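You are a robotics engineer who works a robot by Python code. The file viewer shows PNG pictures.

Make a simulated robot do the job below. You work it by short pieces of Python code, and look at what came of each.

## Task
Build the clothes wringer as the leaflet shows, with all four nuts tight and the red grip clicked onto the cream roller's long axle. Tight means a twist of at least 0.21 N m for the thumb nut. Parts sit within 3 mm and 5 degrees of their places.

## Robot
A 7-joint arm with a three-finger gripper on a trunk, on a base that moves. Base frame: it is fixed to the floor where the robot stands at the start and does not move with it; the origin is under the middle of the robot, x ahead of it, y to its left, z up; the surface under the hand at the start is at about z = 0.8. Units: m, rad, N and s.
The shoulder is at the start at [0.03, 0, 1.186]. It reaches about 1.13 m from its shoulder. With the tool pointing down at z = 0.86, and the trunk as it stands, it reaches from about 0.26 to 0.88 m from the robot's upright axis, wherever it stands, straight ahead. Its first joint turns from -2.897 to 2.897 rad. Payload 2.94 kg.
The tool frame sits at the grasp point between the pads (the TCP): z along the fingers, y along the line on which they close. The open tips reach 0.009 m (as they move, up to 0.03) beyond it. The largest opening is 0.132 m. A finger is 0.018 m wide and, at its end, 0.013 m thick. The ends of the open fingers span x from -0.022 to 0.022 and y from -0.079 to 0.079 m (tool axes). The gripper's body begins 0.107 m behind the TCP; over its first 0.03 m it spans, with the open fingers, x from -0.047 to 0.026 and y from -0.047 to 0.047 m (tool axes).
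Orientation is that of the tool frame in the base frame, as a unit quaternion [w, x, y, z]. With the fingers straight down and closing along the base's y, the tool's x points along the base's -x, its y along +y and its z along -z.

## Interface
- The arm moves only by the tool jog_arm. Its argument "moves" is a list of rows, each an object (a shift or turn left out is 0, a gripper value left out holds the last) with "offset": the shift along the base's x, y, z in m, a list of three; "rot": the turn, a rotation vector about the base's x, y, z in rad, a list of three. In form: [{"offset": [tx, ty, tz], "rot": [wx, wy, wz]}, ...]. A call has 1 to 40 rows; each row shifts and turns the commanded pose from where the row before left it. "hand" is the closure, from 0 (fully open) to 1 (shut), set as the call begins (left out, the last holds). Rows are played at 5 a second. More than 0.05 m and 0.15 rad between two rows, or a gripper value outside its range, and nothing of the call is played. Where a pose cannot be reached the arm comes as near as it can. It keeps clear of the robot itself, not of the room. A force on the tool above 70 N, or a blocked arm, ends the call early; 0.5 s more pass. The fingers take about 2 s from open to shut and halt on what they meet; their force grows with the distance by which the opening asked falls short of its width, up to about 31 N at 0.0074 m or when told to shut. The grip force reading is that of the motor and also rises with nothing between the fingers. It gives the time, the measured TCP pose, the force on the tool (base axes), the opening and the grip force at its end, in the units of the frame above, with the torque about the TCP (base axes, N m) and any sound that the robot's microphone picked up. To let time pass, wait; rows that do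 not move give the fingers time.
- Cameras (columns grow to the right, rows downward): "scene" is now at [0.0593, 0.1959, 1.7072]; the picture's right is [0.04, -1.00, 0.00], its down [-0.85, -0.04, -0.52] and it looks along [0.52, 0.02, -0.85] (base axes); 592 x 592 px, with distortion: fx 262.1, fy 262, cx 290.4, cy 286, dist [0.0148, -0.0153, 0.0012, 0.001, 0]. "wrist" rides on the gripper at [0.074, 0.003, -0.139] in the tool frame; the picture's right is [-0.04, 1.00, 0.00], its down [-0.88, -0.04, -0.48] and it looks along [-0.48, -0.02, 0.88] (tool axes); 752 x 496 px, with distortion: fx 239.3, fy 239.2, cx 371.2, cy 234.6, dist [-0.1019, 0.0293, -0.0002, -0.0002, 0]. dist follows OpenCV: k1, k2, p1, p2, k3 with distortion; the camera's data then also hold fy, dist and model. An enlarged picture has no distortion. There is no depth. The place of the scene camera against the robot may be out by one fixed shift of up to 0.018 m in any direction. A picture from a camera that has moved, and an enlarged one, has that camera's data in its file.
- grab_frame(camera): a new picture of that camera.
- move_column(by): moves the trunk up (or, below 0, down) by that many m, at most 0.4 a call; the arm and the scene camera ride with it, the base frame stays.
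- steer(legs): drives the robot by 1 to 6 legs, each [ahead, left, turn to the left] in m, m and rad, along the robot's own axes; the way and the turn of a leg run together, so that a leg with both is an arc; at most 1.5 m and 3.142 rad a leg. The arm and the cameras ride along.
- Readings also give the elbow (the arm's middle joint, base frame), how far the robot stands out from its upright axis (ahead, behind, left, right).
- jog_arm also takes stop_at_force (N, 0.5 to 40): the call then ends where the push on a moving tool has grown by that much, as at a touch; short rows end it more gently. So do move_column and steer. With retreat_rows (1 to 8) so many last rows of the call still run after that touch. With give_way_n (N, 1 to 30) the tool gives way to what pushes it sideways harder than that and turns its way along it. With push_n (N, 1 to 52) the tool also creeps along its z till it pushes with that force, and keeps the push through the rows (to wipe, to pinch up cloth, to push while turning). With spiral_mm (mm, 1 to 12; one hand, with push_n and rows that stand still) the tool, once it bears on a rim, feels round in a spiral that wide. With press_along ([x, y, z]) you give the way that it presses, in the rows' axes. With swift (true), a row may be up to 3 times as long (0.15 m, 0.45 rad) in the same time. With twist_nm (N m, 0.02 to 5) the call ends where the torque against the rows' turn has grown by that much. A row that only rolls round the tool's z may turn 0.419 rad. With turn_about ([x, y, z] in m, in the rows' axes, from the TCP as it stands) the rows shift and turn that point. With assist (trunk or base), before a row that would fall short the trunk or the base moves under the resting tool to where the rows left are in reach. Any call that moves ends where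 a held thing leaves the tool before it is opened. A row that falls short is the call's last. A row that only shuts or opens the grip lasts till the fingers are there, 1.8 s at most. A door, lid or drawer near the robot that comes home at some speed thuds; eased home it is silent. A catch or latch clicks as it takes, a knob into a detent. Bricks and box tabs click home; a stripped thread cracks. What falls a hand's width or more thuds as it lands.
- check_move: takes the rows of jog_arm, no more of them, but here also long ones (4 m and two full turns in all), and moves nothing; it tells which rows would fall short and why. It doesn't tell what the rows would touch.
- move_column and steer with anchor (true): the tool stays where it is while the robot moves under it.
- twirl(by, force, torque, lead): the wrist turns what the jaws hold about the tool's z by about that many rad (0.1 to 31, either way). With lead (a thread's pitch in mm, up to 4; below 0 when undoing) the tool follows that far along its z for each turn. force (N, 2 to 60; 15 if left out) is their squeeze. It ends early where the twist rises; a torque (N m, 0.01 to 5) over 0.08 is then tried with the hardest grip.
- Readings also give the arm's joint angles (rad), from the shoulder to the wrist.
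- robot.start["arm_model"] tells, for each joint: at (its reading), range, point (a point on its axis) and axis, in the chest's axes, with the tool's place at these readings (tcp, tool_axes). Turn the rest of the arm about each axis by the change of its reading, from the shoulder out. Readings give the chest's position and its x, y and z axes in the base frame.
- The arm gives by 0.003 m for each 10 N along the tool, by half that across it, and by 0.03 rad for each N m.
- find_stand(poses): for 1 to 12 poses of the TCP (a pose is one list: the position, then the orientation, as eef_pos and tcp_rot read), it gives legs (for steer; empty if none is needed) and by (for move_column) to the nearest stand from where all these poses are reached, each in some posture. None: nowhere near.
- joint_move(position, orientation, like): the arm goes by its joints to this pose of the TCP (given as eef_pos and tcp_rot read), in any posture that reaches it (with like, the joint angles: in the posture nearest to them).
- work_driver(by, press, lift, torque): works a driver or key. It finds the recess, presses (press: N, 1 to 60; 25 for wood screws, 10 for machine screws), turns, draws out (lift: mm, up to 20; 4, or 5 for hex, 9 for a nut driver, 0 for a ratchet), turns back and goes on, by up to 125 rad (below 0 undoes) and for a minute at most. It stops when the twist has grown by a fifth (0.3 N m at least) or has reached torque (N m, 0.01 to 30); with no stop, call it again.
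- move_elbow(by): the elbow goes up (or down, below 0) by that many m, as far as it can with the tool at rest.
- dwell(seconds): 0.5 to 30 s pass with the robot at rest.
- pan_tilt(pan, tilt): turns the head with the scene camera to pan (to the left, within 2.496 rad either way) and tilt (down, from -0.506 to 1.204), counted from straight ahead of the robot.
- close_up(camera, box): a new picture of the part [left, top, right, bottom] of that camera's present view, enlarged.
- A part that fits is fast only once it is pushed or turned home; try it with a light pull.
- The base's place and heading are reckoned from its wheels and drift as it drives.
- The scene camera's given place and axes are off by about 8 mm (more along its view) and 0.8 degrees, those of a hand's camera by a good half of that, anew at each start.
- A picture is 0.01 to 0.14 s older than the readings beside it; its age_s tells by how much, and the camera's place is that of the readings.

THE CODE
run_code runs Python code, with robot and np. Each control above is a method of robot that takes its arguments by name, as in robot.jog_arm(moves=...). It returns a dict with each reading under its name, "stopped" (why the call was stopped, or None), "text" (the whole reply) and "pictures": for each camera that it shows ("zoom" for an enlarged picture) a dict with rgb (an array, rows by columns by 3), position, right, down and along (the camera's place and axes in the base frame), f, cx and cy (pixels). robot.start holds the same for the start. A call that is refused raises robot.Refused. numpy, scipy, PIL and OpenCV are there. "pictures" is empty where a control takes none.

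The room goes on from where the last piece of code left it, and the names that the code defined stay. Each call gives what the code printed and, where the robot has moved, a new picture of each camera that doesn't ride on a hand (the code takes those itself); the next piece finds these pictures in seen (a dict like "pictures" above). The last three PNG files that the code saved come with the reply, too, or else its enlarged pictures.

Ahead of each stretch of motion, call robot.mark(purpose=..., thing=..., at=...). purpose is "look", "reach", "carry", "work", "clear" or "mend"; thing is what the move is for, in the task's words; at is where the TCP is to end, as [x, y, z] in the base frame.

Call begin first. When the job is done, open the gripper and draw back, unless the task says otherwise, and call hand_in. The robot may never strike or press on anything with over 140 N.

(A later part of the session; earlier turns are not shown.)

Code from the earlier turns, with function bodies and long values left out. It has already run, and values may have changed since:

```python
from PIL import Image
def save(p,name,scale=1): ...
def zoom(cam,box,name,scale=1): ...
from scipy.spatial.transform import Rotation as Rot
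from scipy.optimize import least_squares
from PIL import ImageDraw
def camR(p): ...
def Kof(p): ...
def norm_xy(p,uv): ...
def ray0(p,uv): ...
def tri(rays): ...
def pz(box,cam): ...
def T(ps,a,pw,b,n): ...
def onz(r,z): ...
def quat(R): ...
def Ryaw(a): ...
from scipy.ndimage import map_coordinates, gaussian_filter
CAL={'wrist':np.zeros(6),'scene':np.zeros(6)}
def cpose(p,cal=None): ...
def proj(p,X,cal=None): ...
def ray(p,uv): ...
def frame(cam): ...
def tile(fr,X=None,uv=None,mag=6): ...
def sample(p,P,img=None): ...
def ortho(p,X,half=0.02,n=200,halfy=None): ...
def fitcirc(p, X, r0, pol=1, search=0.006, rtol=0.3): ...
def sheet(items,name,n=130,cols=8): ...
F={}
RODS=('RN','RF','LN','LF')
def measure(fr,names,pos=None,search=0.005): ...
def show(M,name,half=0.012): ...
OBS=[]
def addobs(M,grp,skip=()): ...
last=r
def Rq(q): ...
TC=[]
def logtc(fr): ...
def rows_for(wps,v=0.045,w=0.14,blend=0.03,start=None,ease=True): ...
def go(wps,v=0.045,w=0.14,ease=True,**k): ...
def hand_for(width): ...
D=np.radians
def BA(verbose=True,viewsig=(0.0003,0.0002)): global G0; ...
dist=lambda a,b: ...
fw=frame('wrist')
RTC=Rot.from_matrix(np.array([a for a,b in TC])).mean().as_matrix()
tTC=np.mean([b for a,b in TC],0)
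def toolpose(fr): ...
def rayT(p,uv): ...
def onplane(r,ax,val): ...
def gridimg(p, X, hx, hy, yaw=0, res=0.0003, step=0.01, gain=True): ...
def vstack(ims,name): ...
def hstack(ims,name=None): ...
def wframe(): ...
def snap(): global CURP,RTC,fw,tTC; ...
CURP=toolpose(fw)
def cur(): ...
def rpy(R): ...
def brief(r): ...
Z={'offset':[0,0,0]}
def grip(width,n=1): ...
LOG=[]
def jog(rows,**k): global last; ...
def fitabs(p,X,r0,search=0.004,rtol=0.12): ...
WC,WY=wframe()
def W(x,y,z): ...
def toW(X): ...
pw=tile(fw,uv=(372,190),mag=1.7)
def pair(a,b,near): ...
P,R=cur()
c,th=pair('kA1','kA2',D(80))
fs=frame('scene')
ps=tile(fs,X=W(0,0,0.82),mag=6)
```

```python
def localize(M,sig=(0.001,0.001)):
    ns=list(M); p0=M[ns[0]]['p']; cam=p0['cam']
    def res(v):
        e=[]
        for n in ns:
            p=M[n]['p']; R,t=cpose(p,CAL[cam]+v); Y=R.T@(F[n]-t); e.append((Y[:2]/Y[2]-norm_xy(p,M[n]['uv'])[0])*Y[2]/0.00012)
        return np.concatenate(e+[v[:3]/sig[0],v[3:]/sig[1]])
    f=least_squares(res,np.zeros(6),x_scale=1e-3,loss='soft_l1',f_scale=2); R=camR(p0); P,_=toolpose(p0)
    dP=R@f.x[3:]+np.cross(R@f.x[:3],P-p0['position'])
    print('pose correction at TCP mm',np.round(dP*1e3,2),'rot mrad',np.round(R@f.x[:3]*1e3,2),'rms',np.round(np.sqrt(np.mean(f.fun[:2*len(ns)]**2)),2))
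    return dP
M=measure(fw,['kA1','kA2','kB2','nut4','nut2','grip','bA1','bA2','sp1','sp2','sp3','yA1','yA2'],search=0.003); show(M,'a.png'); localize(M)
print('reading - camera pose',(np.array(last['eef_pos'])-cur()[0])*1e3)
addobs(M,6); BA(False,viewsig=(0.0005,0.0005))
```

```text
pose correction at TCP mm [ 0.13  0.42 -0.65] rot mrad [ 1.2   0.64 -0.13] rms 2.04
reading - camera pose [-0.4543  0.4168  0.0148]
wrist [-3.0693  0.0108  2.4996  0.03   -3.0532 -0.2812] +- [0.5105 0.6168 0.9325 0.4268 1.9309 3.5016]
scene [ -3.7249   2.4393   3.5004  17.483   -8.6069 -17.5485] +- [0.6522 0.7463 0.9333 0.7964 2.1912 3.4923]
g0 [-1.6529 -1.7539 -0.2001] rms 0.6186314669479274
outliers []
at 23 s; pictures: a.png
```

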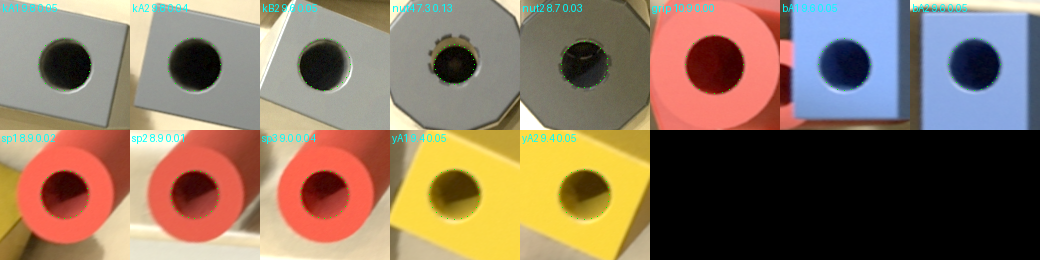

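```python
OBS[:]=[o for o in OBS if not(o['g']==6 and o['n']=='nut4')]; BA(False,viewsig=(0.0005,0.0005)); WC,WY=wframe()
c,th=pair('kA1','kA2',D(80))
go([([c[0],c[1],c[2]+0.014],Ryaw(th))],v=0.025,hand=hand_for(0.04))
P,R=cur(); d=np.r_[(c-P)[:2],0]
jog([{'offset':[float(x) for x in d]},Z,Z,Z,Z,Z],hand=hand_for(0.010))
def holes_in_hand(pts,r0=0.00475,search=0.003,name='a.png',pol=1,half=0.012):
    P,R=cur(); out=[]
    for q in pts:
        X=P+R@np.array(q); p=tile(fw,X=X,mag=5); c=fitcirc(p,X,r0,pol,search); c['p']=p; c['T']=R.T@(c['X']-P); out.append(c)
    if name: sheet([('%.2f %.2f'%(c['r']*2e3,c['res']),c['p'],c['X'],c['r'],half) for c in out],name,n=200)
    for c in out: print('hole in tool mm',np.round(c['T']*1e3,2),'dia %.2f'%(c['r']*2e3))
    return out
P,R=cur(); dz=P[2]-c[2]
H=holes_in_hand([(0.028,0,dz),(-0.028,0,dz)]); print(np.linalg.norm(H[0]['X']-H[1]['X']))
save(tile(fw,uv=(372,250),mag=2.5),'w.png')
```

```text
wrist [-3.2237 -0.0113  2.4593  0.0027 -3.0774 -0.3056] +- [0.5071 0.6134 0.9327 0.4268 1.9316 3.503 ]
scene [ -3.5208   2.3432   3.4578  17.5682  -8.4593 -17.6239] +- [0.6459 0.7459 0.9327 0.796  2.1905 3.4939]
g0 [-1.6807 -1.7545 -0.2336] rms 0.5213058578810497
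outliers []
t=24.0 P [ 0.7924 -0.0335  0.8707] rpy [-0.16  0.02 77.89] F [0.1, -0.3, 0.4] M [-0.01, 0.0, -0.01] w 0.04 g 0.0 stop: None []
   err mm [ 0.5  0.3 -0.5]
t=26.6 P [ 0.7906 -0.0363  0.8706] rpy [-0.17  0.03 77.82] F [0.9, -0.5, -0.4] M [0.02, -0.03, 0.01] w 0.0202 g 29.0 stop: None ['mean force: [-0.11, 0.05, -0.03]']
   err mm [-1.3 -2.5 -0.1]
hole in tool mm [27.42 -0.4  13.43] dia 8.94
hole in tool mm [-29.06  -0.47  13.43] dia 9.87
0.05648022212643811
at 27 s; pictures: scene, a.png, w.png
```

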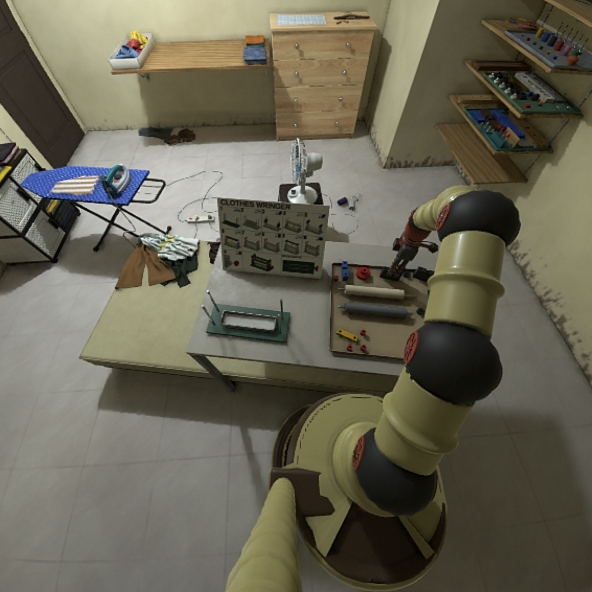

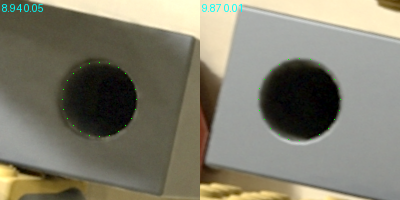

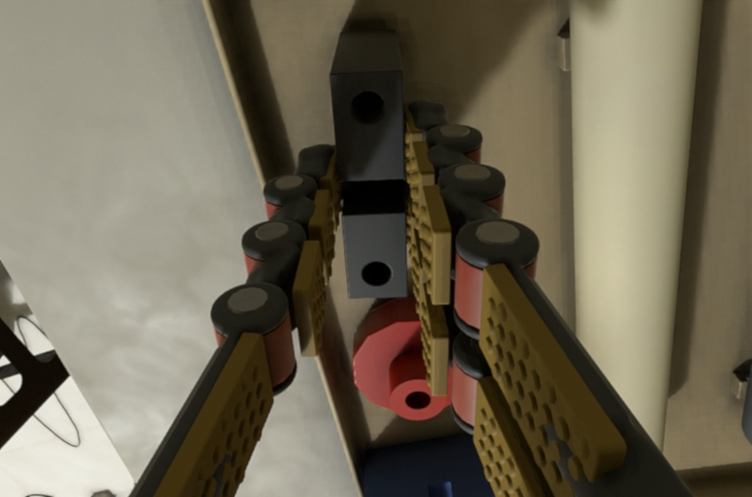

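```python
M=measure(fw,['grip','nut2','sp1','sp2','sp3','yA1','yA2'],search=0.004); show(M,'a.png'); localize(M,sig=(0.001,0.002))
for l in LOG: print(np.round((l['read']-l['P'])*1e3,1), np.round((l['P']-l['cmd'])*1e3,1),np.round((l['read']-l['cmd'])*1e3,1))
for i in range(3):
    f2=frame('wrist'); print(toolpose(f2)[0])
```

```text
pose correction at TCP mm [-0.11  1.89 -0.14] rot mrad [1.04 0.53 1.67] rms 0.35
[-0.7  0.6 -0.5] [1.  0.5 0.9] [0.3 1.1 0.4]
[ 0.8 -0.1 -0.7] [ 1.8  0.5 -1.8] [ 2.6  0.5 -2.5]
[-0.4 -0.3  0. ] [-0.3  1.   0.4] [-0.8  0.7  0.4]
[-0.7  0.7 -0.9] [-0.1  0.4  5.4] [-0.7  1.1  4.5]
[-0.  -1.4 -0.8] [-1.6 -0.9  1.6] [-1.7 -2.3  0.8]
[-0.5  0.4  0. ] [ 1.2 -1.1  0.1] [ 0.7 -0.7  0.1]
[ 0.7 -0.6  0.2] [ 0.5  0.3 -0.5] [ 1.2 -0.3 -0.3]
[-0.5  2.4  0.6] [-1.3 -2.5 -0.1] [-1.8 -0.1  0.5]
[ 0.7906 -0.0363  0.8706]
[ 0.7906 -0.0363  0.8706]
[ 0.7906 -0.0363  0.8706]
at 27 s; pictures: a.png
```

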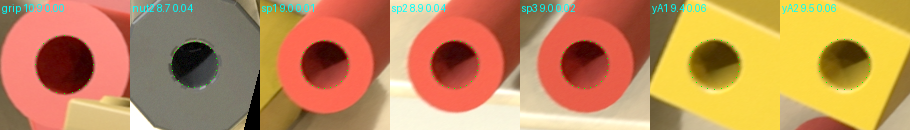

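```python
def tile(fr,X=None,uv=None,mag=6):
    H,W_=fr['rgb'].shape[:2]
    if uv is None: uv=proj(fr,X)[0]
    w,h=W_/mag,H/mag
    l=min(max(uv[0]-w/2,0),W_-w); t=min(max(uv[1]-h/2,0),H-h)
    p=dict(robot.close_up(camera=fr['cam'],box=[float(l),float(t),float(l+w),float(t+h)])['pictures']['zoom']); p['cam']=fr['cam']
    for k in('position','right','down','along'): p[k]=np.array(fr[k])
    return p
def snap():
    global fw,CURP
    fw=frame('wrist'); P=np.array(last['eef_pos'],float); R=Rq(last['tcp_rot'])
    TC.append((R.T@camR(fw),R.T@(fw['position']-P)))
    Pc,Rc=toolpose(fw); Rm=Rot.from_matrix(np.array([R,Rc])).mean().as_matrix(); Pm=(P+Pc)/2
    setpose(Pm,Rm); return CURP
def setpose(P,R):
    global CURP
    Rc=R@RTC; fw['position']=P+R@tTC; fw['right'],fw['down'],fw['along']=Rc.T.copy(); CURP=(P,R)
RTC=Rot.from_matrix(np.array([a for a,b in TC])).mean().as_matrix(); tTC=np.mean([b for a,b in TC],0); print(tTC,len(TC))
qc=(H[0]['T']+H[1]['T'])/2; P,R=cur()
Rt=Ryaw(WY); XL=(F['LN']+F['LF'])/2
tgt=XL+[0,0,0.018+0.054]-Rt@qc; print(tgt)
robot.mark(purpose='carry',thing='black block',at=[float(tgt[0]),float(tgt[1]),0.878])
go([(P+[0,0,0.06],None,0.035),([0.66,0.16,1.05],Ryaw(D(45))),([0.59,0.40,1.07],Ryaw(D(15))),(tgt+[0,-0.03,0.012],Rt),(tgt,Rt)])
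save(fw,'w.png'); save(tile(fw,uv=(372,210),mag=3),'z.png')
```

```text
[ 0.0743  0.0032 -0.1387] 12
[0.5751 0.6532 1.0524]
t=31.7 P [0.5736 0.6585 1.0514] rpy [ 0.05  0.17 -5.07] F [0.6, 0.0, -1.1] M [-0.02, 0.0, 0.0] w 0.0202 g 28.8 stop: None []
   err mm [-1.5  5.3 -1. ]
at 32 s; pictures: scene, w.png, z.png
```

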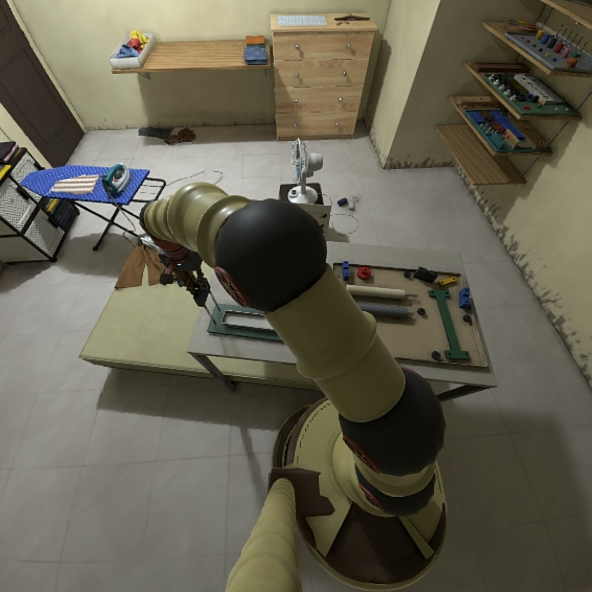

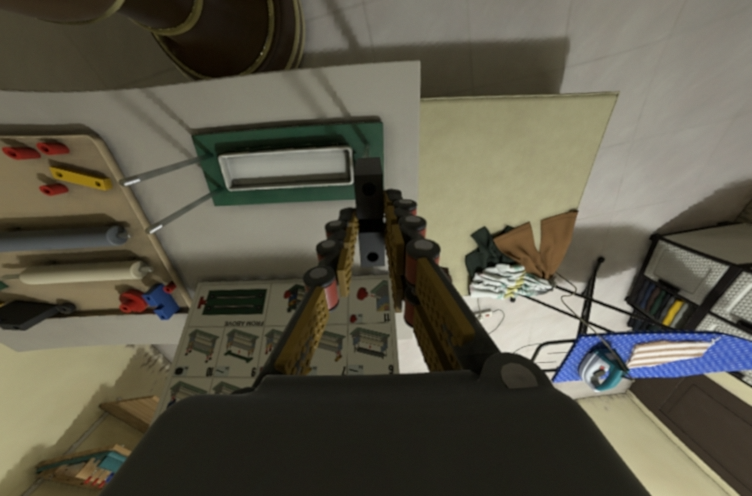

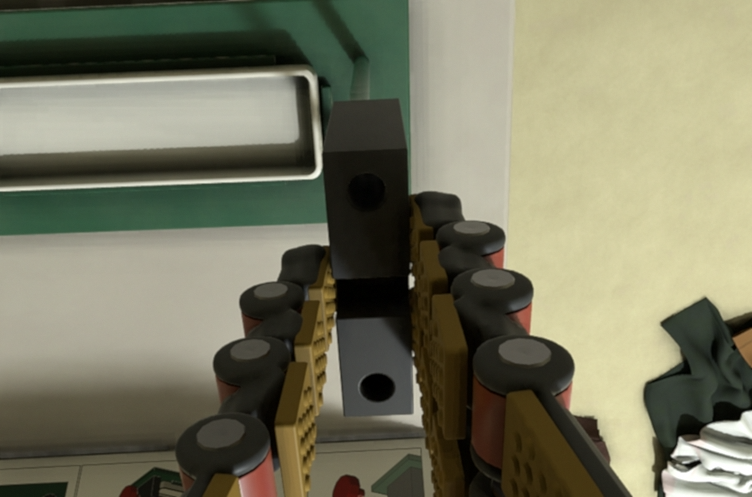

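```python
def measure(fr,names,pos=None,search=0.003):
    out={}
    for n in names:
        X=(F if pos is None else pos)[n]; uv=proj(fr,X)[0]; H_,W_=fr['rgb'].shape[:2]
        R,t=cpose(fr); Y=R.T@(X-t)
        if Y[2]<0.02 or np.hypot(Y[0],Y[1])/Y[2]>2.0 or not(8<uv[0]<W_-8 and 8<uv[1]<H_-8): continue
        p=tile(fr,uv=uv)
        c=fitabs(p,X,0.00297,search) if n in RODS else fitcirc(p,X,0.0042 if n.startswith('nut') else 0.0046,1,search)
        if c: c['p']=p; out[n]=c
    return out
def localize(M,sig=(0.001,0.0006),apply=True):
    ns=list(M); p0=M[ns[0]]['p']; P,Rt_=toolpose(p0)
    def res(v):
        e=[]; dR=Rot.from_rotvec(v[:3]).as_matrix()
        for n in ns:
            p=M[n]['p']; R,t=cpose(p); R=dR@R; t=P+v[3:]+dR@(t-P); Y=R.T@(F[n]-t); e.append((Y[:2]/Y[2]-norm_xy(p,M[n]['uv'])[0])*Y[2]/0.00015)
        return np.concatenate(e+[v[:3]/sig[0],v[3:]/sig[1]])
    f=least_squares(res,np.zeros(6),x_scale=1e-3,loss='soft_l1',f_scale=2); sd=np.sqrt(np.diag(np.linalg.inv(f.jac.T@f.jac)))
    print('pose correction mm',np.round(f.x[3:]*1e3,2),'+-',np.round(sd[3:]*1e3,2),'rot mrad',np.round(f.x[:3]*1e3,2),'res',dict(zip(ns,np.round(np.linalg.norm(f.fun[:2*len(ns)].reshape(-1,2),axis=1),1).tolist())))
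    if apply: setpose(P+f.x[3:],Rot.from_rotvec(f.x[:3]).as_matrix()@Rt_)
M=measure(fw,['RN','RF','yA1','yA2','sp1','sp2','sp3']); show(M,'a.png'); localize(M)
P,R=cur(); print(P,'block centre in W',toW(P+R@qc),'rods',toW(XL))
fs=frame('scene'); ps=tile(fs,X=P+[0,0,-0.05],mag=6)
def boxedges(c,Rb,h):
    V=np.array([[sx,sy,sz] for sx in(-1,1) for sy in(-1,1) for sz in(-1,1)])*np.array(h)
    return [(c+Rb@V[i],c+Rb@V[j]) for i in range(8) for j in range(i+1,8) if bin(i^j).count('1')==1]
def overlay(p,name,edges=(),pts=(),circ=(),X=None,half=None,scale=3,gamma=0.6):
    a=np.asarray(p['rgb'],float); a=255*(a/255)**gamma; H_,W_=a.shape[:2]; l,t,r_,b=0,0,W_,H_
    if X is not None: u=proj(p,X)[0]; l,t,r_,b=int(u[0]-half),int(u[1]-half),int(u[0]+half),int(u[1]+half)
    im=Image.fromarray(a.astype(np.uint8)).crop((l,t,r_,b)); im=im.resize((int(im.width*scale),int(im.height*scale)),Image.BICUBIC); d=ImageDraw.Draw(im)
    tf=lambda X:(proj(p,X)-[l,t]+0.5)*scale-0.5
    for A,B in edges:
        for u in tf(np.linspace(A,B,12)): d.ellipse([u[0]-.6,u[1]-.6,u[0]+.6,u[1]+.6],fill=(0,255,0))
    for Xc,r0 in circ:
        th=np.linspace(0,2*np.pi,16,endpoint=False)
        for u in tf(np.array(Xc)+r0*np.c_[np.cos(th),np.sin(th),0*th]): d.point(tuple(u),fill=(255,0,0))
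    for Xp in pts: u=tf(Xp)[0]; d.line([u[0]-4,u[1],u[0]+4,u[1]],fill=(255,0,255)); d.line([u[0],u[1]-4,u[0],u[1]+4],fill=(255,0,255))
    if name: im.save(name)
    return im
ed=boxedges(P+R@(qc+[0,0,0.027]),R,[0.038,0.010,0.027])
overlay(ps,'s.png',ed,circ=[(F['LN'],0.003),(F['LF'],0.003),(P+R@H[0]['T'],0.00475)],X=P+[0,0,-0.06],half=130,scale=3.5)
pw=tile(fw,X=P+R@np.array([0.02,0,0.05]),mag=3.5)
overlay(pw,'w.png',ed+[(F['LN']+[0,s*0.004,0],F['LN']+[0,s*0.004,-0.1575]) for s in(-1,1)],scale=1.6)
```

```text
pose correction mm [ 1.   -0.89  0.42] +- [0.22 0.39 0.39] rot mrad [ 0.86 -0.4   0.87] res {'RN': 1.1, 'RF': 0.2, 'yA1': 0.1, 'yA2': 0.4, 'sp1': 0.5, 'sp2': 0.5, 'sp3': 0.1}
[0.5746 0.6576 1.0518] block centre in W [-0.001   0.1291  1.0384] rods [0.     0.1247 0.967 ]
at 32 s; pictures: a.png, s.png, w.png
```

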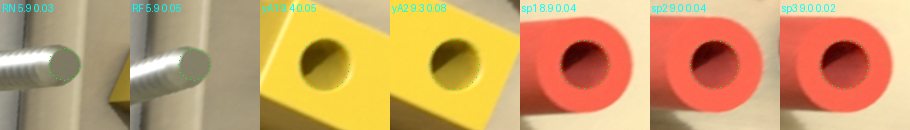

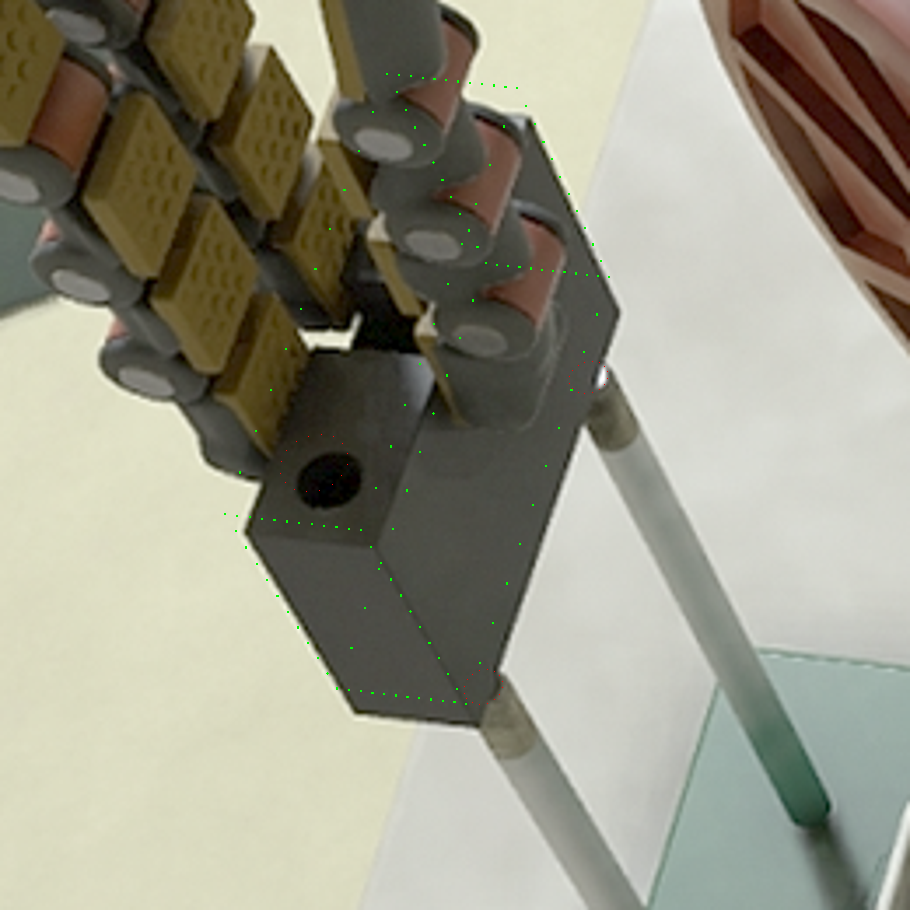

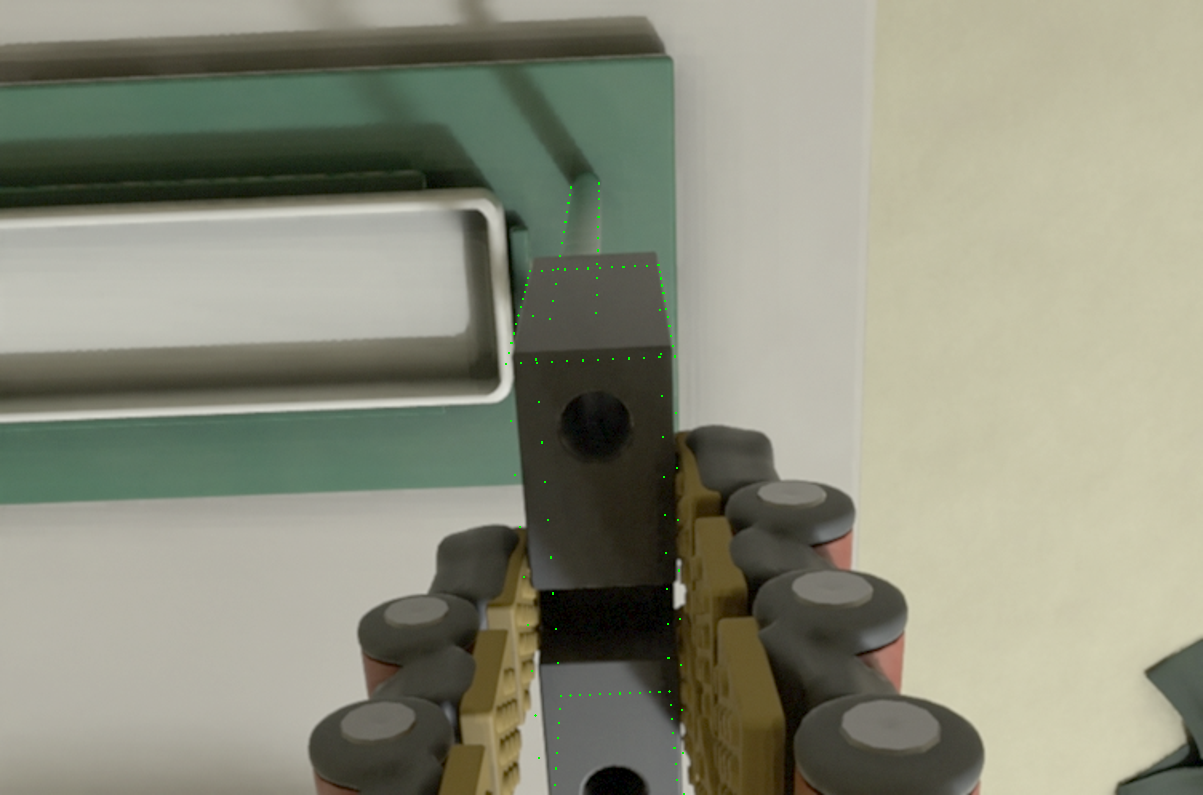

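```python
def pair_in_hand(z0,x0=0.0,sep=0.056,r0=0.0047,name='a.png',search=0.004):
    Hs=holes_in_hand([(x0+sep/2,0,z0),(x0-sep/2,0,z0)],r0,search,name)
    rs=[rayT(c['p'],c['uv']) for c in Hs]
    f=least_squares(lambda z:np.linalg.norm(onplane(rs[0],2,z[0])-onplane(rs[1],2,z[0]))-sep,[z0],x_scale=1e-3,gtol=1e-15)
    a,b=[onplane(r_,2,f.x[0]) for r_ in rs]; print('by spacing:',np.round(a*1e3,2),np.round(b*1e3,2),'centre',np.round((a+b)*500,2),'yaw deg %.2f'%np.degrees(np.arctan2((a-b)[1],(a-b)[0])))
    return a,b,Hs
a,b,H2=pair_in_hand(0.0134,-0.0008)
print([norm_xy(c['p'],c['uv']) for c in H],[norm_xy(c['p'],c['uv']) for c in H2])
Ms=measure(fs,['sp2','yA1','RN','RF','bar1','bar2','nut3','bB1','bB2'],search=0.004); show(Ms,'b.png'); print({n:np.round((c['X']-F[n])[:2]*1e3,1) for n,c in Ms.items()})
print(last['text'])
```

```text
hole in tool mm [29.22 -0.21 13.4 ] dia 8.45
hole in tool mm [-24.4   -0.06  13.41] dia 9.30
by spacing: [27.09 -0.37 20.11] [-28.91  -0.21  20.11] centre [-0.91 -0.29 20.11] yaw deg -0.16
[array([[-0.0106, -0.1816]]), array([[0.0045, 0.1153]])] [array([[-0.0099, -0.1928]]), array([[0.0056, 0.0941]])]
{'sp2': array([0.8, 3.4]), 'yA1': array([-2.2, -1.5]), 'RN': array([-2.3, -2. ]), 'RF': array([ 1.3, -4. ]), 'bar1': array([0.1, 0.1]), 'bar2': array([ 0.1, -0. ]), 'nut3': array([ 0.1, -0.1]), 'bB1': array([-0.1, -0.1]), 'bB2': array([0.3, 0. ])}
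clock: 31.7
eef_pos: [0.5731, 0.6593, 1.0509]
tcp_rot: [-0.001, 0.044, 0.999, 0.001]
contact_force: [0.6, 0.0, -1.1]
moment: [-0.02, 0.0, 0.0]
grip_width: 0.0202
grasp_force: 28.8
joint angles: [-0.831, 0.394, 0.377, 1.398, 0.005, 0.965, 0.916]
elbow: [0.3236, 0.3815, 1.5249]
joints allow a turn about the tool's z of: [2.094, -3.84]
trunk travel left (down, up): [-0.25, 0.29]
robot x, y, heading: [0.1126, 0.1786, 0.0]
stands out: [0.528, 0.301, 0.541, 0.27]
chest position: [0.1157, 0.1854, 1.185]
chest axes: [[1.0, 0.0002, -0.0038], [-0.0002, 1.0, -0.0045], [0.0038, 0.0045, 1.0]]
head pan, tilt: [0.042, 1.018]
at 32 s; pictures: a.png, b.png
```

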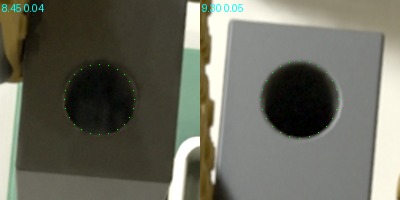

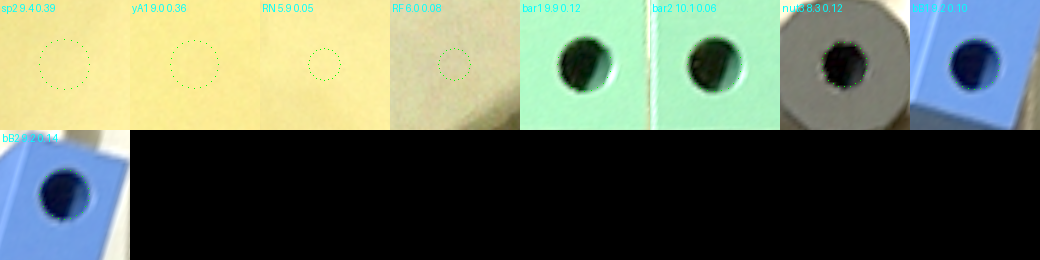

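```python
pw=tile(fw,uv=(372,214),mag=4.2); 
a_=255*(np.asarray(pw['rgb'],float)/255)**0.5
Image.fromarray(a_.astype(np.uint8)).crop((226,0,526,496)).resize((750,1240),Image.BICUBIC).save('w.png')
g0=H[0]['p']; a_=255*(np.asarray(g0['rgb'],float)/255)**0.5
Image.fromarray(a_.astype(np.uint8)).crop((226,0,526,496)).resize((750,1240),Image.BICUBIC).save('g.png')
```

```text
at 32 s; pictures: w.png, g.png
```

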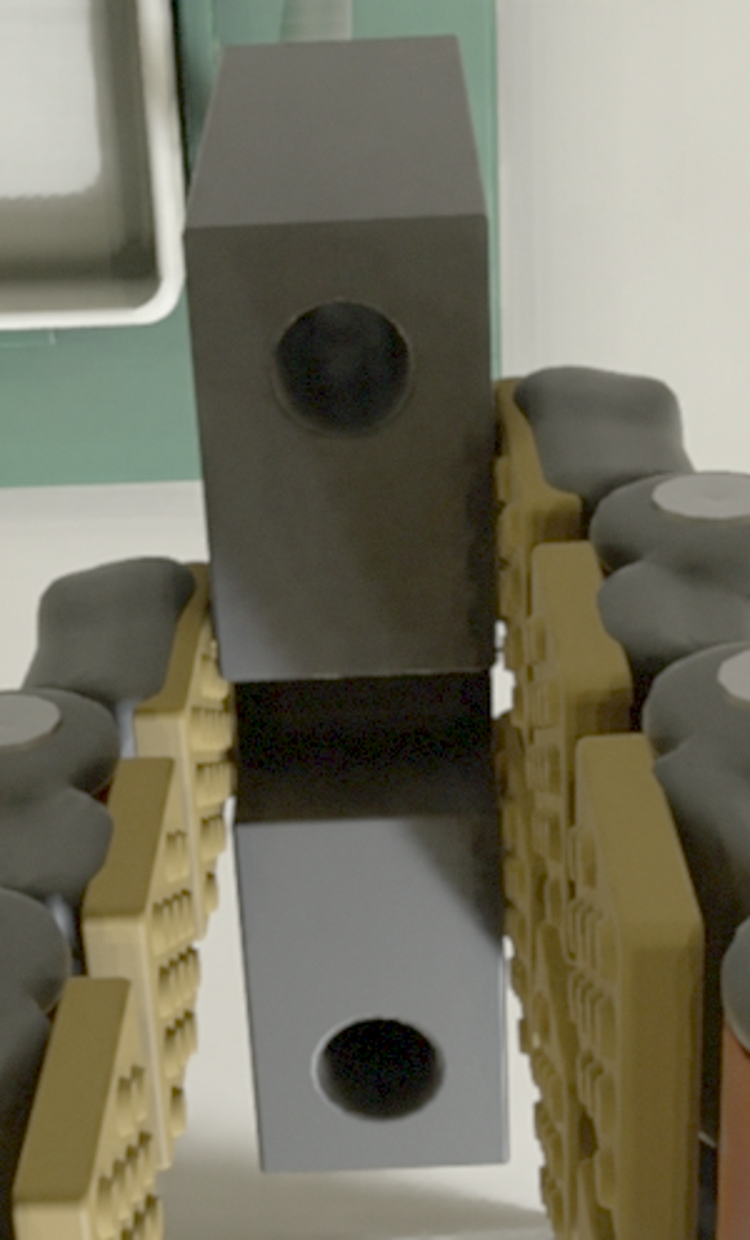

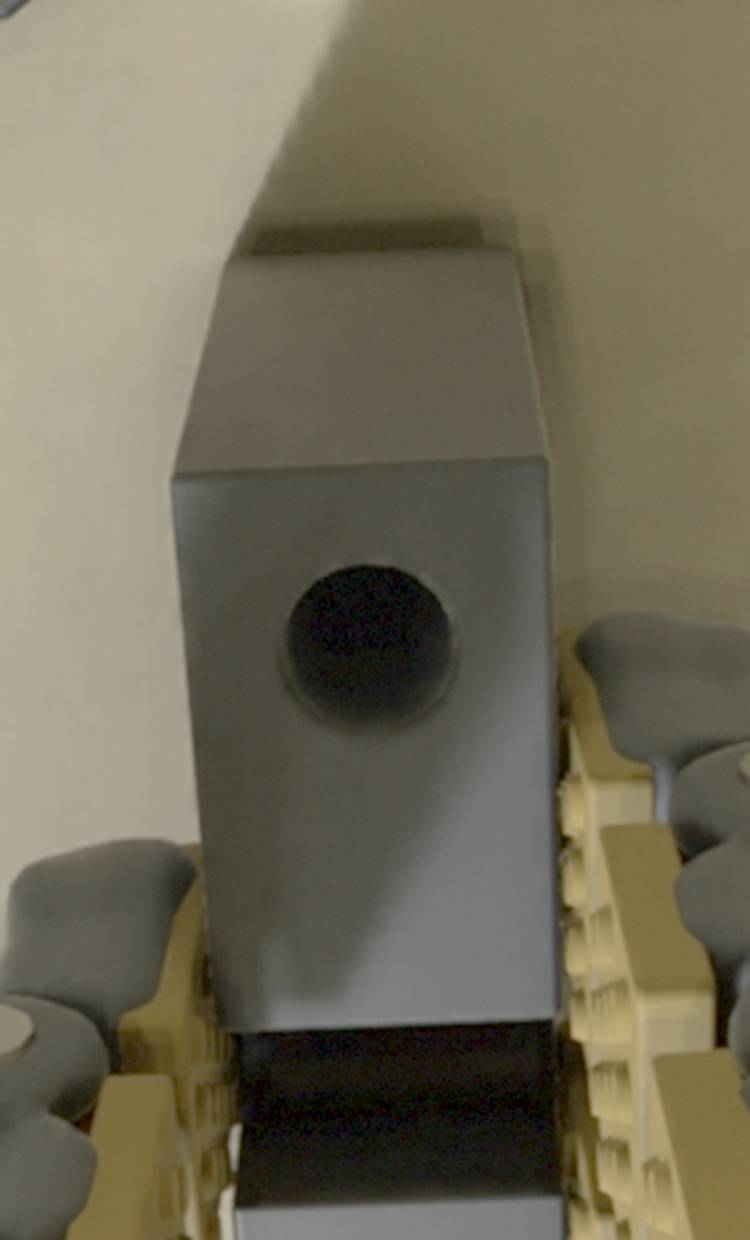

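```python
def fitpose(cor,x0,dims0,free=(),sig=None):
    # cor: (picture, uv, fn(dims)->object point); pose in the tool frame at that picture (scene pictures use the present tool pose)
    def res(x):
        dm=dict(dims0); dm.update({k:x[6+i] for i,k in enumerate(free)}); Ro=Rot.from_rotvec(x[:3]).as_matrix(); e=[]
        for p,uv,fn in cor:
            Pt,Rt_=toolpose(p) if p['cam']=='wrist' else cur()
            X=Pt+Rt_@(x[3:6]+Ro@np.array(fn(dm))); e.append((proj(p,X)[0]-uv)*np.linalg.norm(X-p['position'])/p['f']*1e3)
        return np.concatenate(e)
    f=least_squares(res,np.r_[x0,[dims0[k] for k in free]],x_scale=1e-3)
    print('rot deg',np.round(np.degrees(f.x[:3]),2),'t mm',np.round(f.x[3:]*1e3,2),'res',np.round(f.fun,2)); return f.x
cv=lambda u:(np.array(u)+0.5)/2.5-0.5+[226,0]
dm=dict(L=0.038,w=0.01,h=0.054,s=0.005)
BL=lambda d:(d['L'],-d['w'],d['h']);BR=lambda d:(d['L'],d['w'],d['h']);TL=lambda d:(d['L'],-d['w'],0);TR=lambda d:(d['L'],d['w'],0);FL=lambda d:(-d['L'],-d['w'],0);FR=lambda d:(-d['L'],d['w'],0)
SL=lambda d:(d['s'],-d['w'],0);SR=lambda d:(d['s'],d['w'],0);S2L=lambda d:(-d['s'],-d['w'],0);S2R=lambda d:(-d['s'],d['w'],0)
h1=lambda d:(0.028,0,0);h2=lambda d:(-0.028,0,0)
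xg=fitpose([(g0,cv(u),fn) for u,fn in [((226,259),BL),((515,247),BR),((172,474),TL),((550,456),TR),((219,1032),SL),((557,1020),SR),((238,1207),S2L),((562,1195),S2R),((370,648),h1)]]+[(H[1]['p'],H[1]['uv'],h2)],[0,0,0,0,0,0.013],dm,('L','s','w'))
xn=fitpose([(pw,cv(u),fn) for u,fn in [((224,44),BL),((459,34),BR),((186,228),TL),((487,213),TR),((221,682),SL),((493,670),SR),((235,824),S2L),((498,815),S2R),((261,1172),FL),((509,1162),FR),((343,368),h1),((379,1068),h2)]],[0,0,0,0,0,0.013],dm,('L','s','w'))
```

```text
rot deg [-0.1   0.11  0.07] t mm [-0.46 -0.34 12.47 37.86  5.72  9.7 ] res [ 0.13  0.02 -0.13 -0.04  0.08 -0.04 -0.08  0.05  0.01  0.02  0.13 -0.06 -0.27  0.    0.04 -0.02  0.    0.05  0.07  0.02]
rot deg [-0.03  1.39 -0.  ] t mm [-0.48 -0.27 19.02 37.67  5.78  9.63] res [ 0.09  0.01 -0.1  -0.07 -0.12  0.11 -0.    0.19  0.03 -0.18  0.23 -0.14 -0.12 -0.1   0.08 -0.22  0.11  0.1  -0.21  0.18 -0.    0.06  0.01  0.04]
at 32 s; pictures: none, as the robot has not moved
```

```python
def block_edges(h,L=0.0378,w=0.00968,s=0.00575,hr=0.00475):
    E=[((L,-w*.8,h),(L,w*.8,h)),((L,-w*.8,0),(L,w*.8,0)),((-L,-w*.8,0),(-L,w*.8,0))]
    if s: E+=[((s,-w*.8,0),(s,w*.8,0)),((-s,-w*.8,0),(-s,w*.8,0))]
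    for sy in(-1,1): E+=[((L,sy*w,0.05*h),(L,sy*w,.95*h)),((L-.001,sy*w,0),(0.024,sy*w,0)),((-L+.001,sy*w,0),(-0.028,sy*w,0))]
    pts=[];tan=[]
    for A,B in E:
        A=np.array(A);B=np.array(B)
        for t in np.linspace(0,1,10): pts.append(A+t*(B-A)); tan.append((B-A)/np.linalg.norm(B-A))
    for sx in(-1,1):
        for t in np.linspace(0,2*np.pi,16,endpoint=False): pts.append(np.array([sx*0.028+hr*np.cos(t),hr*np.sin(t),0])); tan.append(np.array([-np.sin(t),np.cos(t),0]))
    return np.array(pts),np.array(tan)
def edgefit(views,x0,prior=(0.03,0.005),wins=(0.0025,0.0012,0.0006,0.0004),name=None,crop=None,quiet=False):
    # views: (picture, (points, tangents)); x: object pose in the tool frame
    Pt,Rt_=cur(); x=np.array(x0,float); G=[gaussian_filter(255*(np.asarray(p['rgb'],np.float32)/255)**0.6,(0.8,0.8,0)) for p,_ in views]
    world=lambda x,q:Pt+(x[3:6]+Rot.from_rotvec(x[:3]).apply(q))@Rt_.T
    for win in wins:
        data=[]
        for (p,(q,t)),g in zip(views,G):
            X=world(x,q); u=proj(p,X); tn=proj(p,world(x,q+1e-4*t))-u; tn/=np.linalg.norm(tn,axis=1,keepdims=True); nn=np.c_[-tn[:,1],tn[:,0]]
            sc=p['f']/np.linalg.norm(X-p['position'],axis=1); s=np.linspace(-1,1,41)[None]*np.maximum(win*sc,2.0)[:,None]
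            v=0
            for o in(-1.5,0,1.5):
                U=u[:,None]+nn[:,None]*s[...,None]+o*tn[:,None]; v=v+np.stack([map_coordinates(g[...,c],[U[...,1],U[...,0]],order=1,mode='nearest') for c in range(3)],-1)/3
            dv=np.linalg.norm(np.gradient(v,axis=1),axis=-1)/(s[:,1]-s[:,0])[:,None]; dv=gaussian_filter(dv,(0,1.0))*np.exp(-0.5*np.linspace(-1,1,41)**2); k=dv.argmax(1); i=np.arange(len(k))
            ok=(k>0)&(k<40)&(dv[i,k]>1.0)&(u[:,0]>2)&(u[:,1]>2)&(u[:,0]<g.shape[1]-3)&(u[:,1]<g.shape[0]-3)
            data.append((p,q[ok],(u+nn*s[i,k][:,None])[ok],nn[ok],sc[ok]))
        res=lambda y:np.concatenate([((proj(p,world(y,q))-m)*nn).sum(1)/sc/0.00012 for p,q,m,nn,sc in data]+[(y[:3]-x0[:3])/prior[0],(y[3:]-x0[3:])/prior[1]])
        f=least_squares(res,x,x_scale=1e-3,loss='cauchy',f_scale=max(win/0.0005,1)); x=f.x
    if not quiet: print('in hand: rot deg',np.round(np.degrees(x[:3]),2),'t mm',np.round(x[3:]*1e3,2),'n',[len(d[1]) for d in data],'median res mm %.3f'%(np.median(np.abs(f.fun))*0.12))
    if name:
        ims=[]
        for (p,(q,t)),g in zip(views,G):
            u=proj(p,world(x,q)); l,tp=np.floor(u.min(0)-20).astype(int); r_,b=np.ceil(u.max(0)+20).astype(int); k=min(600/(b-tp),700/(r_-l))
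            im=Image.fromarray(np.clip(255*(np.asarray(p['rgb'],float)/255)**0.6,0,255).astype(np.uint8)).crop((l,tp,r_,b)); im=im.resize((int(im.width*k),int(im.height*k)),Image.BICUBIC); d=ImageDraw.Draw(im)
            for a in (u-[l,tp]+0.5)*k-0.5: d.ellipse([a[0]-.7,a[1]-.7,a[0]+.7,a[1]+.7],fill=(0,255,0))
            ims.append(im)
        hstack(ims,name)
    return x
def scene_block_edges(h,L=0.0378,w=0.00968,hr=0.00475):
    E=[((L,-w*.8,h),(L,w*.8,h)),((L,-w*.8,0),(L,w*.8,0)),((L,w,.05*h),(L,w,.95*h)),((L,-w,.05*h),(L,-w,.95*h)),((L-.003,-w,h),(-L+.003,-w,h)),((-L,-w,.4*h),(-L,-w,.95*h))]
    pts=[];tan=[]
    for A,B in E:
        A=np.array(A);B=np.array(B)
        for t in np.linspace(0,1,6): pts.append(A+t*(B-A)); tan.append((B-A)/np.linalg.norm(B-A))
    for t in np.linspace(0,2*np.pi,10,endpoint=False): pts.append(np.array([0.028+hr*np.cos(t),hr*np.sin(t),0])); tan.append(np.array([-np.sin(t),np.cos(t),0]))
    return np.array(pts),np.array(tan)
pw=tile(fw,uv=(372,212),mag=4.2)
xh=edgefit([(pw,block_edges(0.054))],xn[:6]); 
xs=edgefit([(pw,block_edges(0.054)),(ps,scene_block_edges(0.054))],xh,name='a.png')
RW=lambda:Ryaw(WY)
def place_pose(x,X,Ro=None):
    # tool pose that puts the held object's origin at X with object axes Ro
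    Ro=RW() if Ro is None else Ro; Rt_=Ro@Rot.from_rotvec(x[:3]).as_matrix().T; return np.array(X)-Rt_@x[3:6],Rt_
def objW(x,q=(0,0,0)):
    P,R=cur(); return toW(P+R@(x[3:6]+Rot.from_rotvec(x[:3]).apply(q)))
print(objW(xs,(0.028,0,0.054)),objW(xs,(-0.028,0,0.054)),toW(F['LN']),toW(F['LF']))
go([place_pose(xs,XL+[0,0,0.054+0.004])],v=0.01)
M=measure(fw,['RN','RF','yA1','yA2','sp1','sp2','sp3']); localize(M)
pw=tile(fw,uv=(372,212),mag=4.2); fs=frame('scene'); ps=tile(fs,X=cur()[0]+[0,0,-0.05])
xh=edgefit([(pw,block_edges(0.054))],xs); xs=edgefit([(pw,block_edges(0.054)),(ps,scene_block_edges(0.054))],xh,name='b.png')
print(objW(xs,(0.028,0,0.054)),objW(xs,(-0.028,0,0.054)),toW(F['LN']),toW(F['LF']))
```

```text
in hand: rot deg [ 0.    1.29 -0.14] t mm [-0.51 -0.32 18.86] n [141] median res mm 0.060
in hand: rot deg [0.83 1.45 0.01] t mm [-0.82 -0.37 19.54] n [140, 46] median res mm 0.090
[-0.0305  0.1283  0.9791] [0.0255 0.1286 0.9775] [-0.0279  0.1248  0.967 ] [0.0279 0.1247 0.9671]
t=33.0 P [0.5745 0.6518 1.0451] rpy [ 0.63 -1.34 -5.76] F [0.4, -0.7, -1.1] M [0.0, -0.01, 0.02] w 0.0202 g 28.9 stop: None []
   err mm [-0.  -1.1  0.6]
pose correction mm [ 0.78 -0.06 -0.18] +- [0.21 0.36 0.35] rot mrad [ 1.31 -0.59  0.16] res {'RN': 0.5, 'RF': 0.3, 'yA1': 0.3, 'yA2': 0.3, 'sp1': 0.3, 'sp2': 0.6}
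in hand: rot deg [ 0.14  1.32 -0.1 ] t mm [-0.5  -0.3  18.85] n [142] median res mm 0.052
in hand: rot deg [0.48 1.41 0.1 ] t mm [-0.81 -0.38 19.53] n [141, 46] median res mm 0.083
[-0.0272  0.124   0.9715] [0.0288 0.1235 0.9714] [-0.0279  0.1248  0.967 ] [0.0279 0.1247 0.9671]
at 33 s; pictures: scene, a.png, b.png
```

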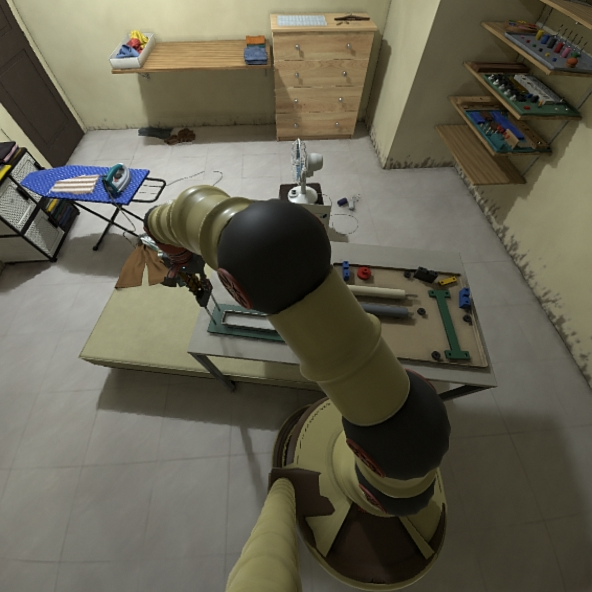

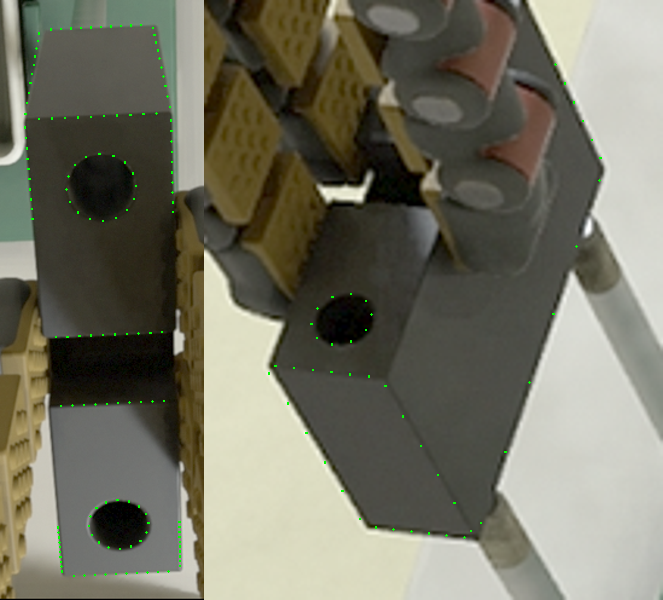

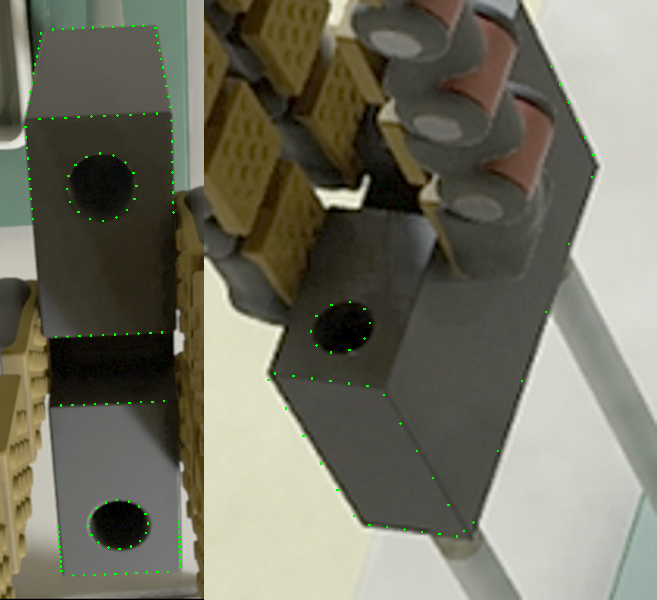

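```python
x=(xh+xs)/2
def jog(rows,**k):
    global last
    P0,Rr0=cur(); last=robot.jog_arm(moves=rows,**k); brief(last)
    if last['stopped'] is None: print('   err mm',np.round((cur()[0]-P0-np.sum([r.get('offset',[0,0,0]) for r in rows],0))*1e3,1))
    return last
def brief(r):
    P,R=snap()
    extra=[l for l in r['text'].split('\n') if not l.startswith(('clock','eef_pos','tcp_rot','contact_force','moment','grip_width','grasp_force','joint','elbow','trunk travel','robot x','stands out','chest','head pan','stopped in'))]
    print('t=%.1f'%r['clock'],'P',P,'W',toW(P)[:2],'rpy',rpy(R),'F',r['contact_force'],'M',r['moment'],'w',r['grip_width'],'g',r['grasp_force'],'stop:',(r['stopped'] or '')[:110],extra)
P1,R1=place_pose(x,XL+[0,0,0.054+0.002])
go([(P1,R1,0.003),(P1+[0,0,-0.008],R1,0.003),(P1+[0,0,-0.024],R1,0.005)],ease=False,stop_at_force=4)
pw=tile(fw,uv=(372,212),mag=4.2); xh=edgefit([(pw,block_edges(0.054))],x); print(objW(xh,(0,0,0.054)))
```

```text
t=35.3 P [0.575  0.6532 1.0198] W [-0.0009  0.1251] rpy [ 0.38 -1.42 -5.36] F [-2.1, 0.3, -0.6] M [0.0, 0.14, 0.0] w 0.0202 g 28.7 stop: stopped in row 7: the force on the tool changed by as much as was asked; the commanded pose now lies on the ro []
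in hand: rot deg [ 0.11  1.37 -0.12] t mm [-0.55 -0.31 18.93] n [142] median res mm 0.061
[0.0001 0.1252 0.9469]
at 35 s; pictures: scene, 327_zoom.png
```

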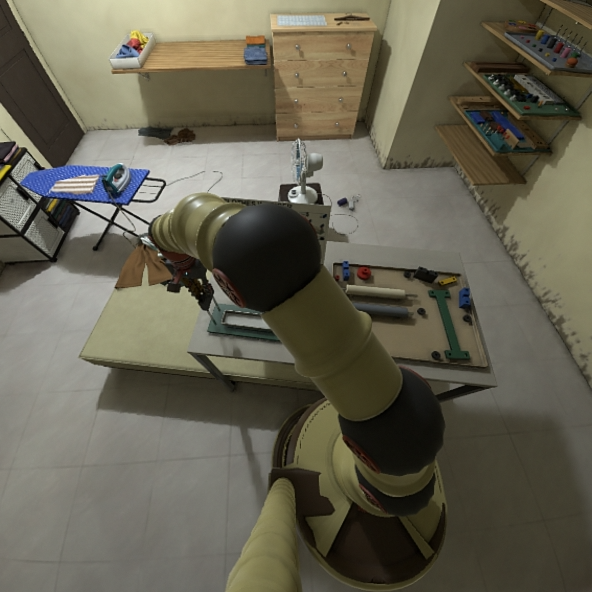

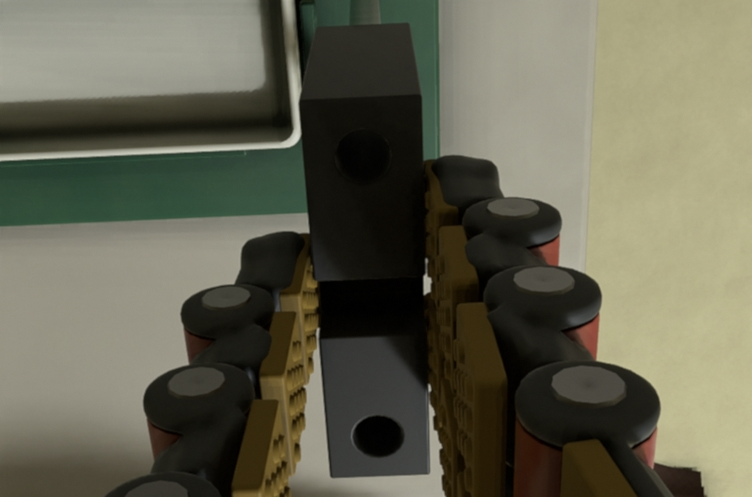

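```python
P,R=cur()
go([(P+[-0.0005,0,-0.005],None,0.005),(P+[-0.0005,0,-0.075],None,0.005)],ease=False,stop_at_force=8,give_way_n=2)
pw=tile(fw,uv=(372,212),mag=4.2); save(pw,'w.png')
```

```text
t=38.9 P [0.5742 0.6531 0.9451] W [-0.0017  0.125 ] rpy [ 0.42 -1.57 -5.28] F [-1.7, -0.2, -0.9] M [0.0, 0.03, 0.03] w 0.0202 g 28.9 stop:  []
   err mm [-0.3 -0.1  0.4]
at 39 s; pictures: scene, w.png
```

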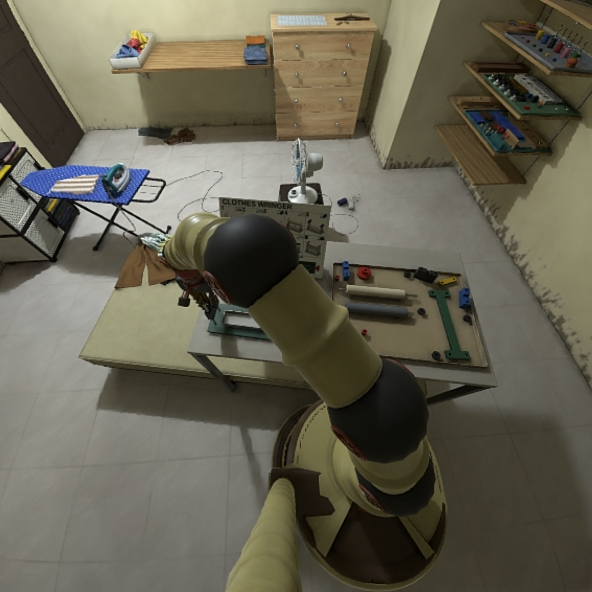

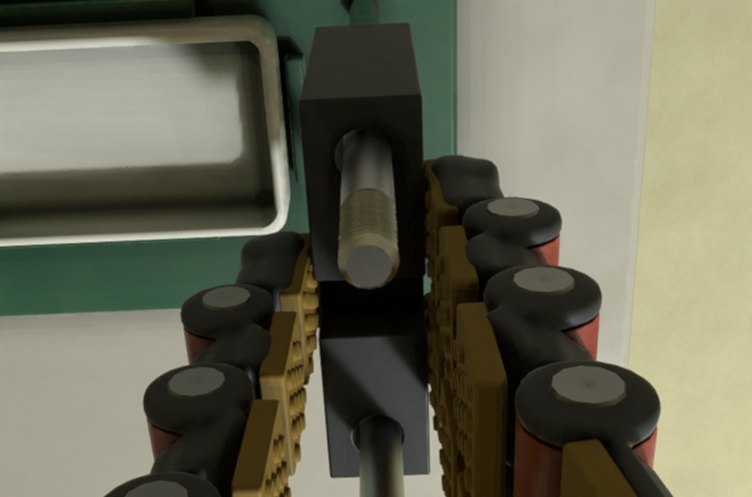

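```python
P,R=cur()
go([([P[0]-0.0003,P[1],0.892],None,0.005),([P[0]-0.0003,P[1],0.877],None,0.003)],ease=False,stop_at_force=6,give_way_n=2)
pw=tile(fw,uv=(372,250),mag=2.5); save(pw,'w.png'); print(objW(xh,(0,0,0.054)))
M=measure(fw,['LN','LF']); show(M,'a.png',0.007); print({n:np.round((c['X']-F[n])[:2]*1e3,1) for n,c in M.items()})
```

```text
t=42.3 P [0.5742 0.6536 0.8851] W [-0.0018  0.1255] rpy [ 0.37 -1.55 -5.28] F [0.1, -0.3, 0.5] M [-0.07, 0.08, 0.02] w 0.0202 g 28.9 stop: stopped in row 15: the force on the tool changed by as much as was asked; the commanded pose now lies on the r []
[-0.0006  0.1256  0.8122]
{'LN': array([-1.1,  0.9]), 'LF': array([-2. ,  2.5])}
at 42 s; pictures: scene, w.png, a.png
```

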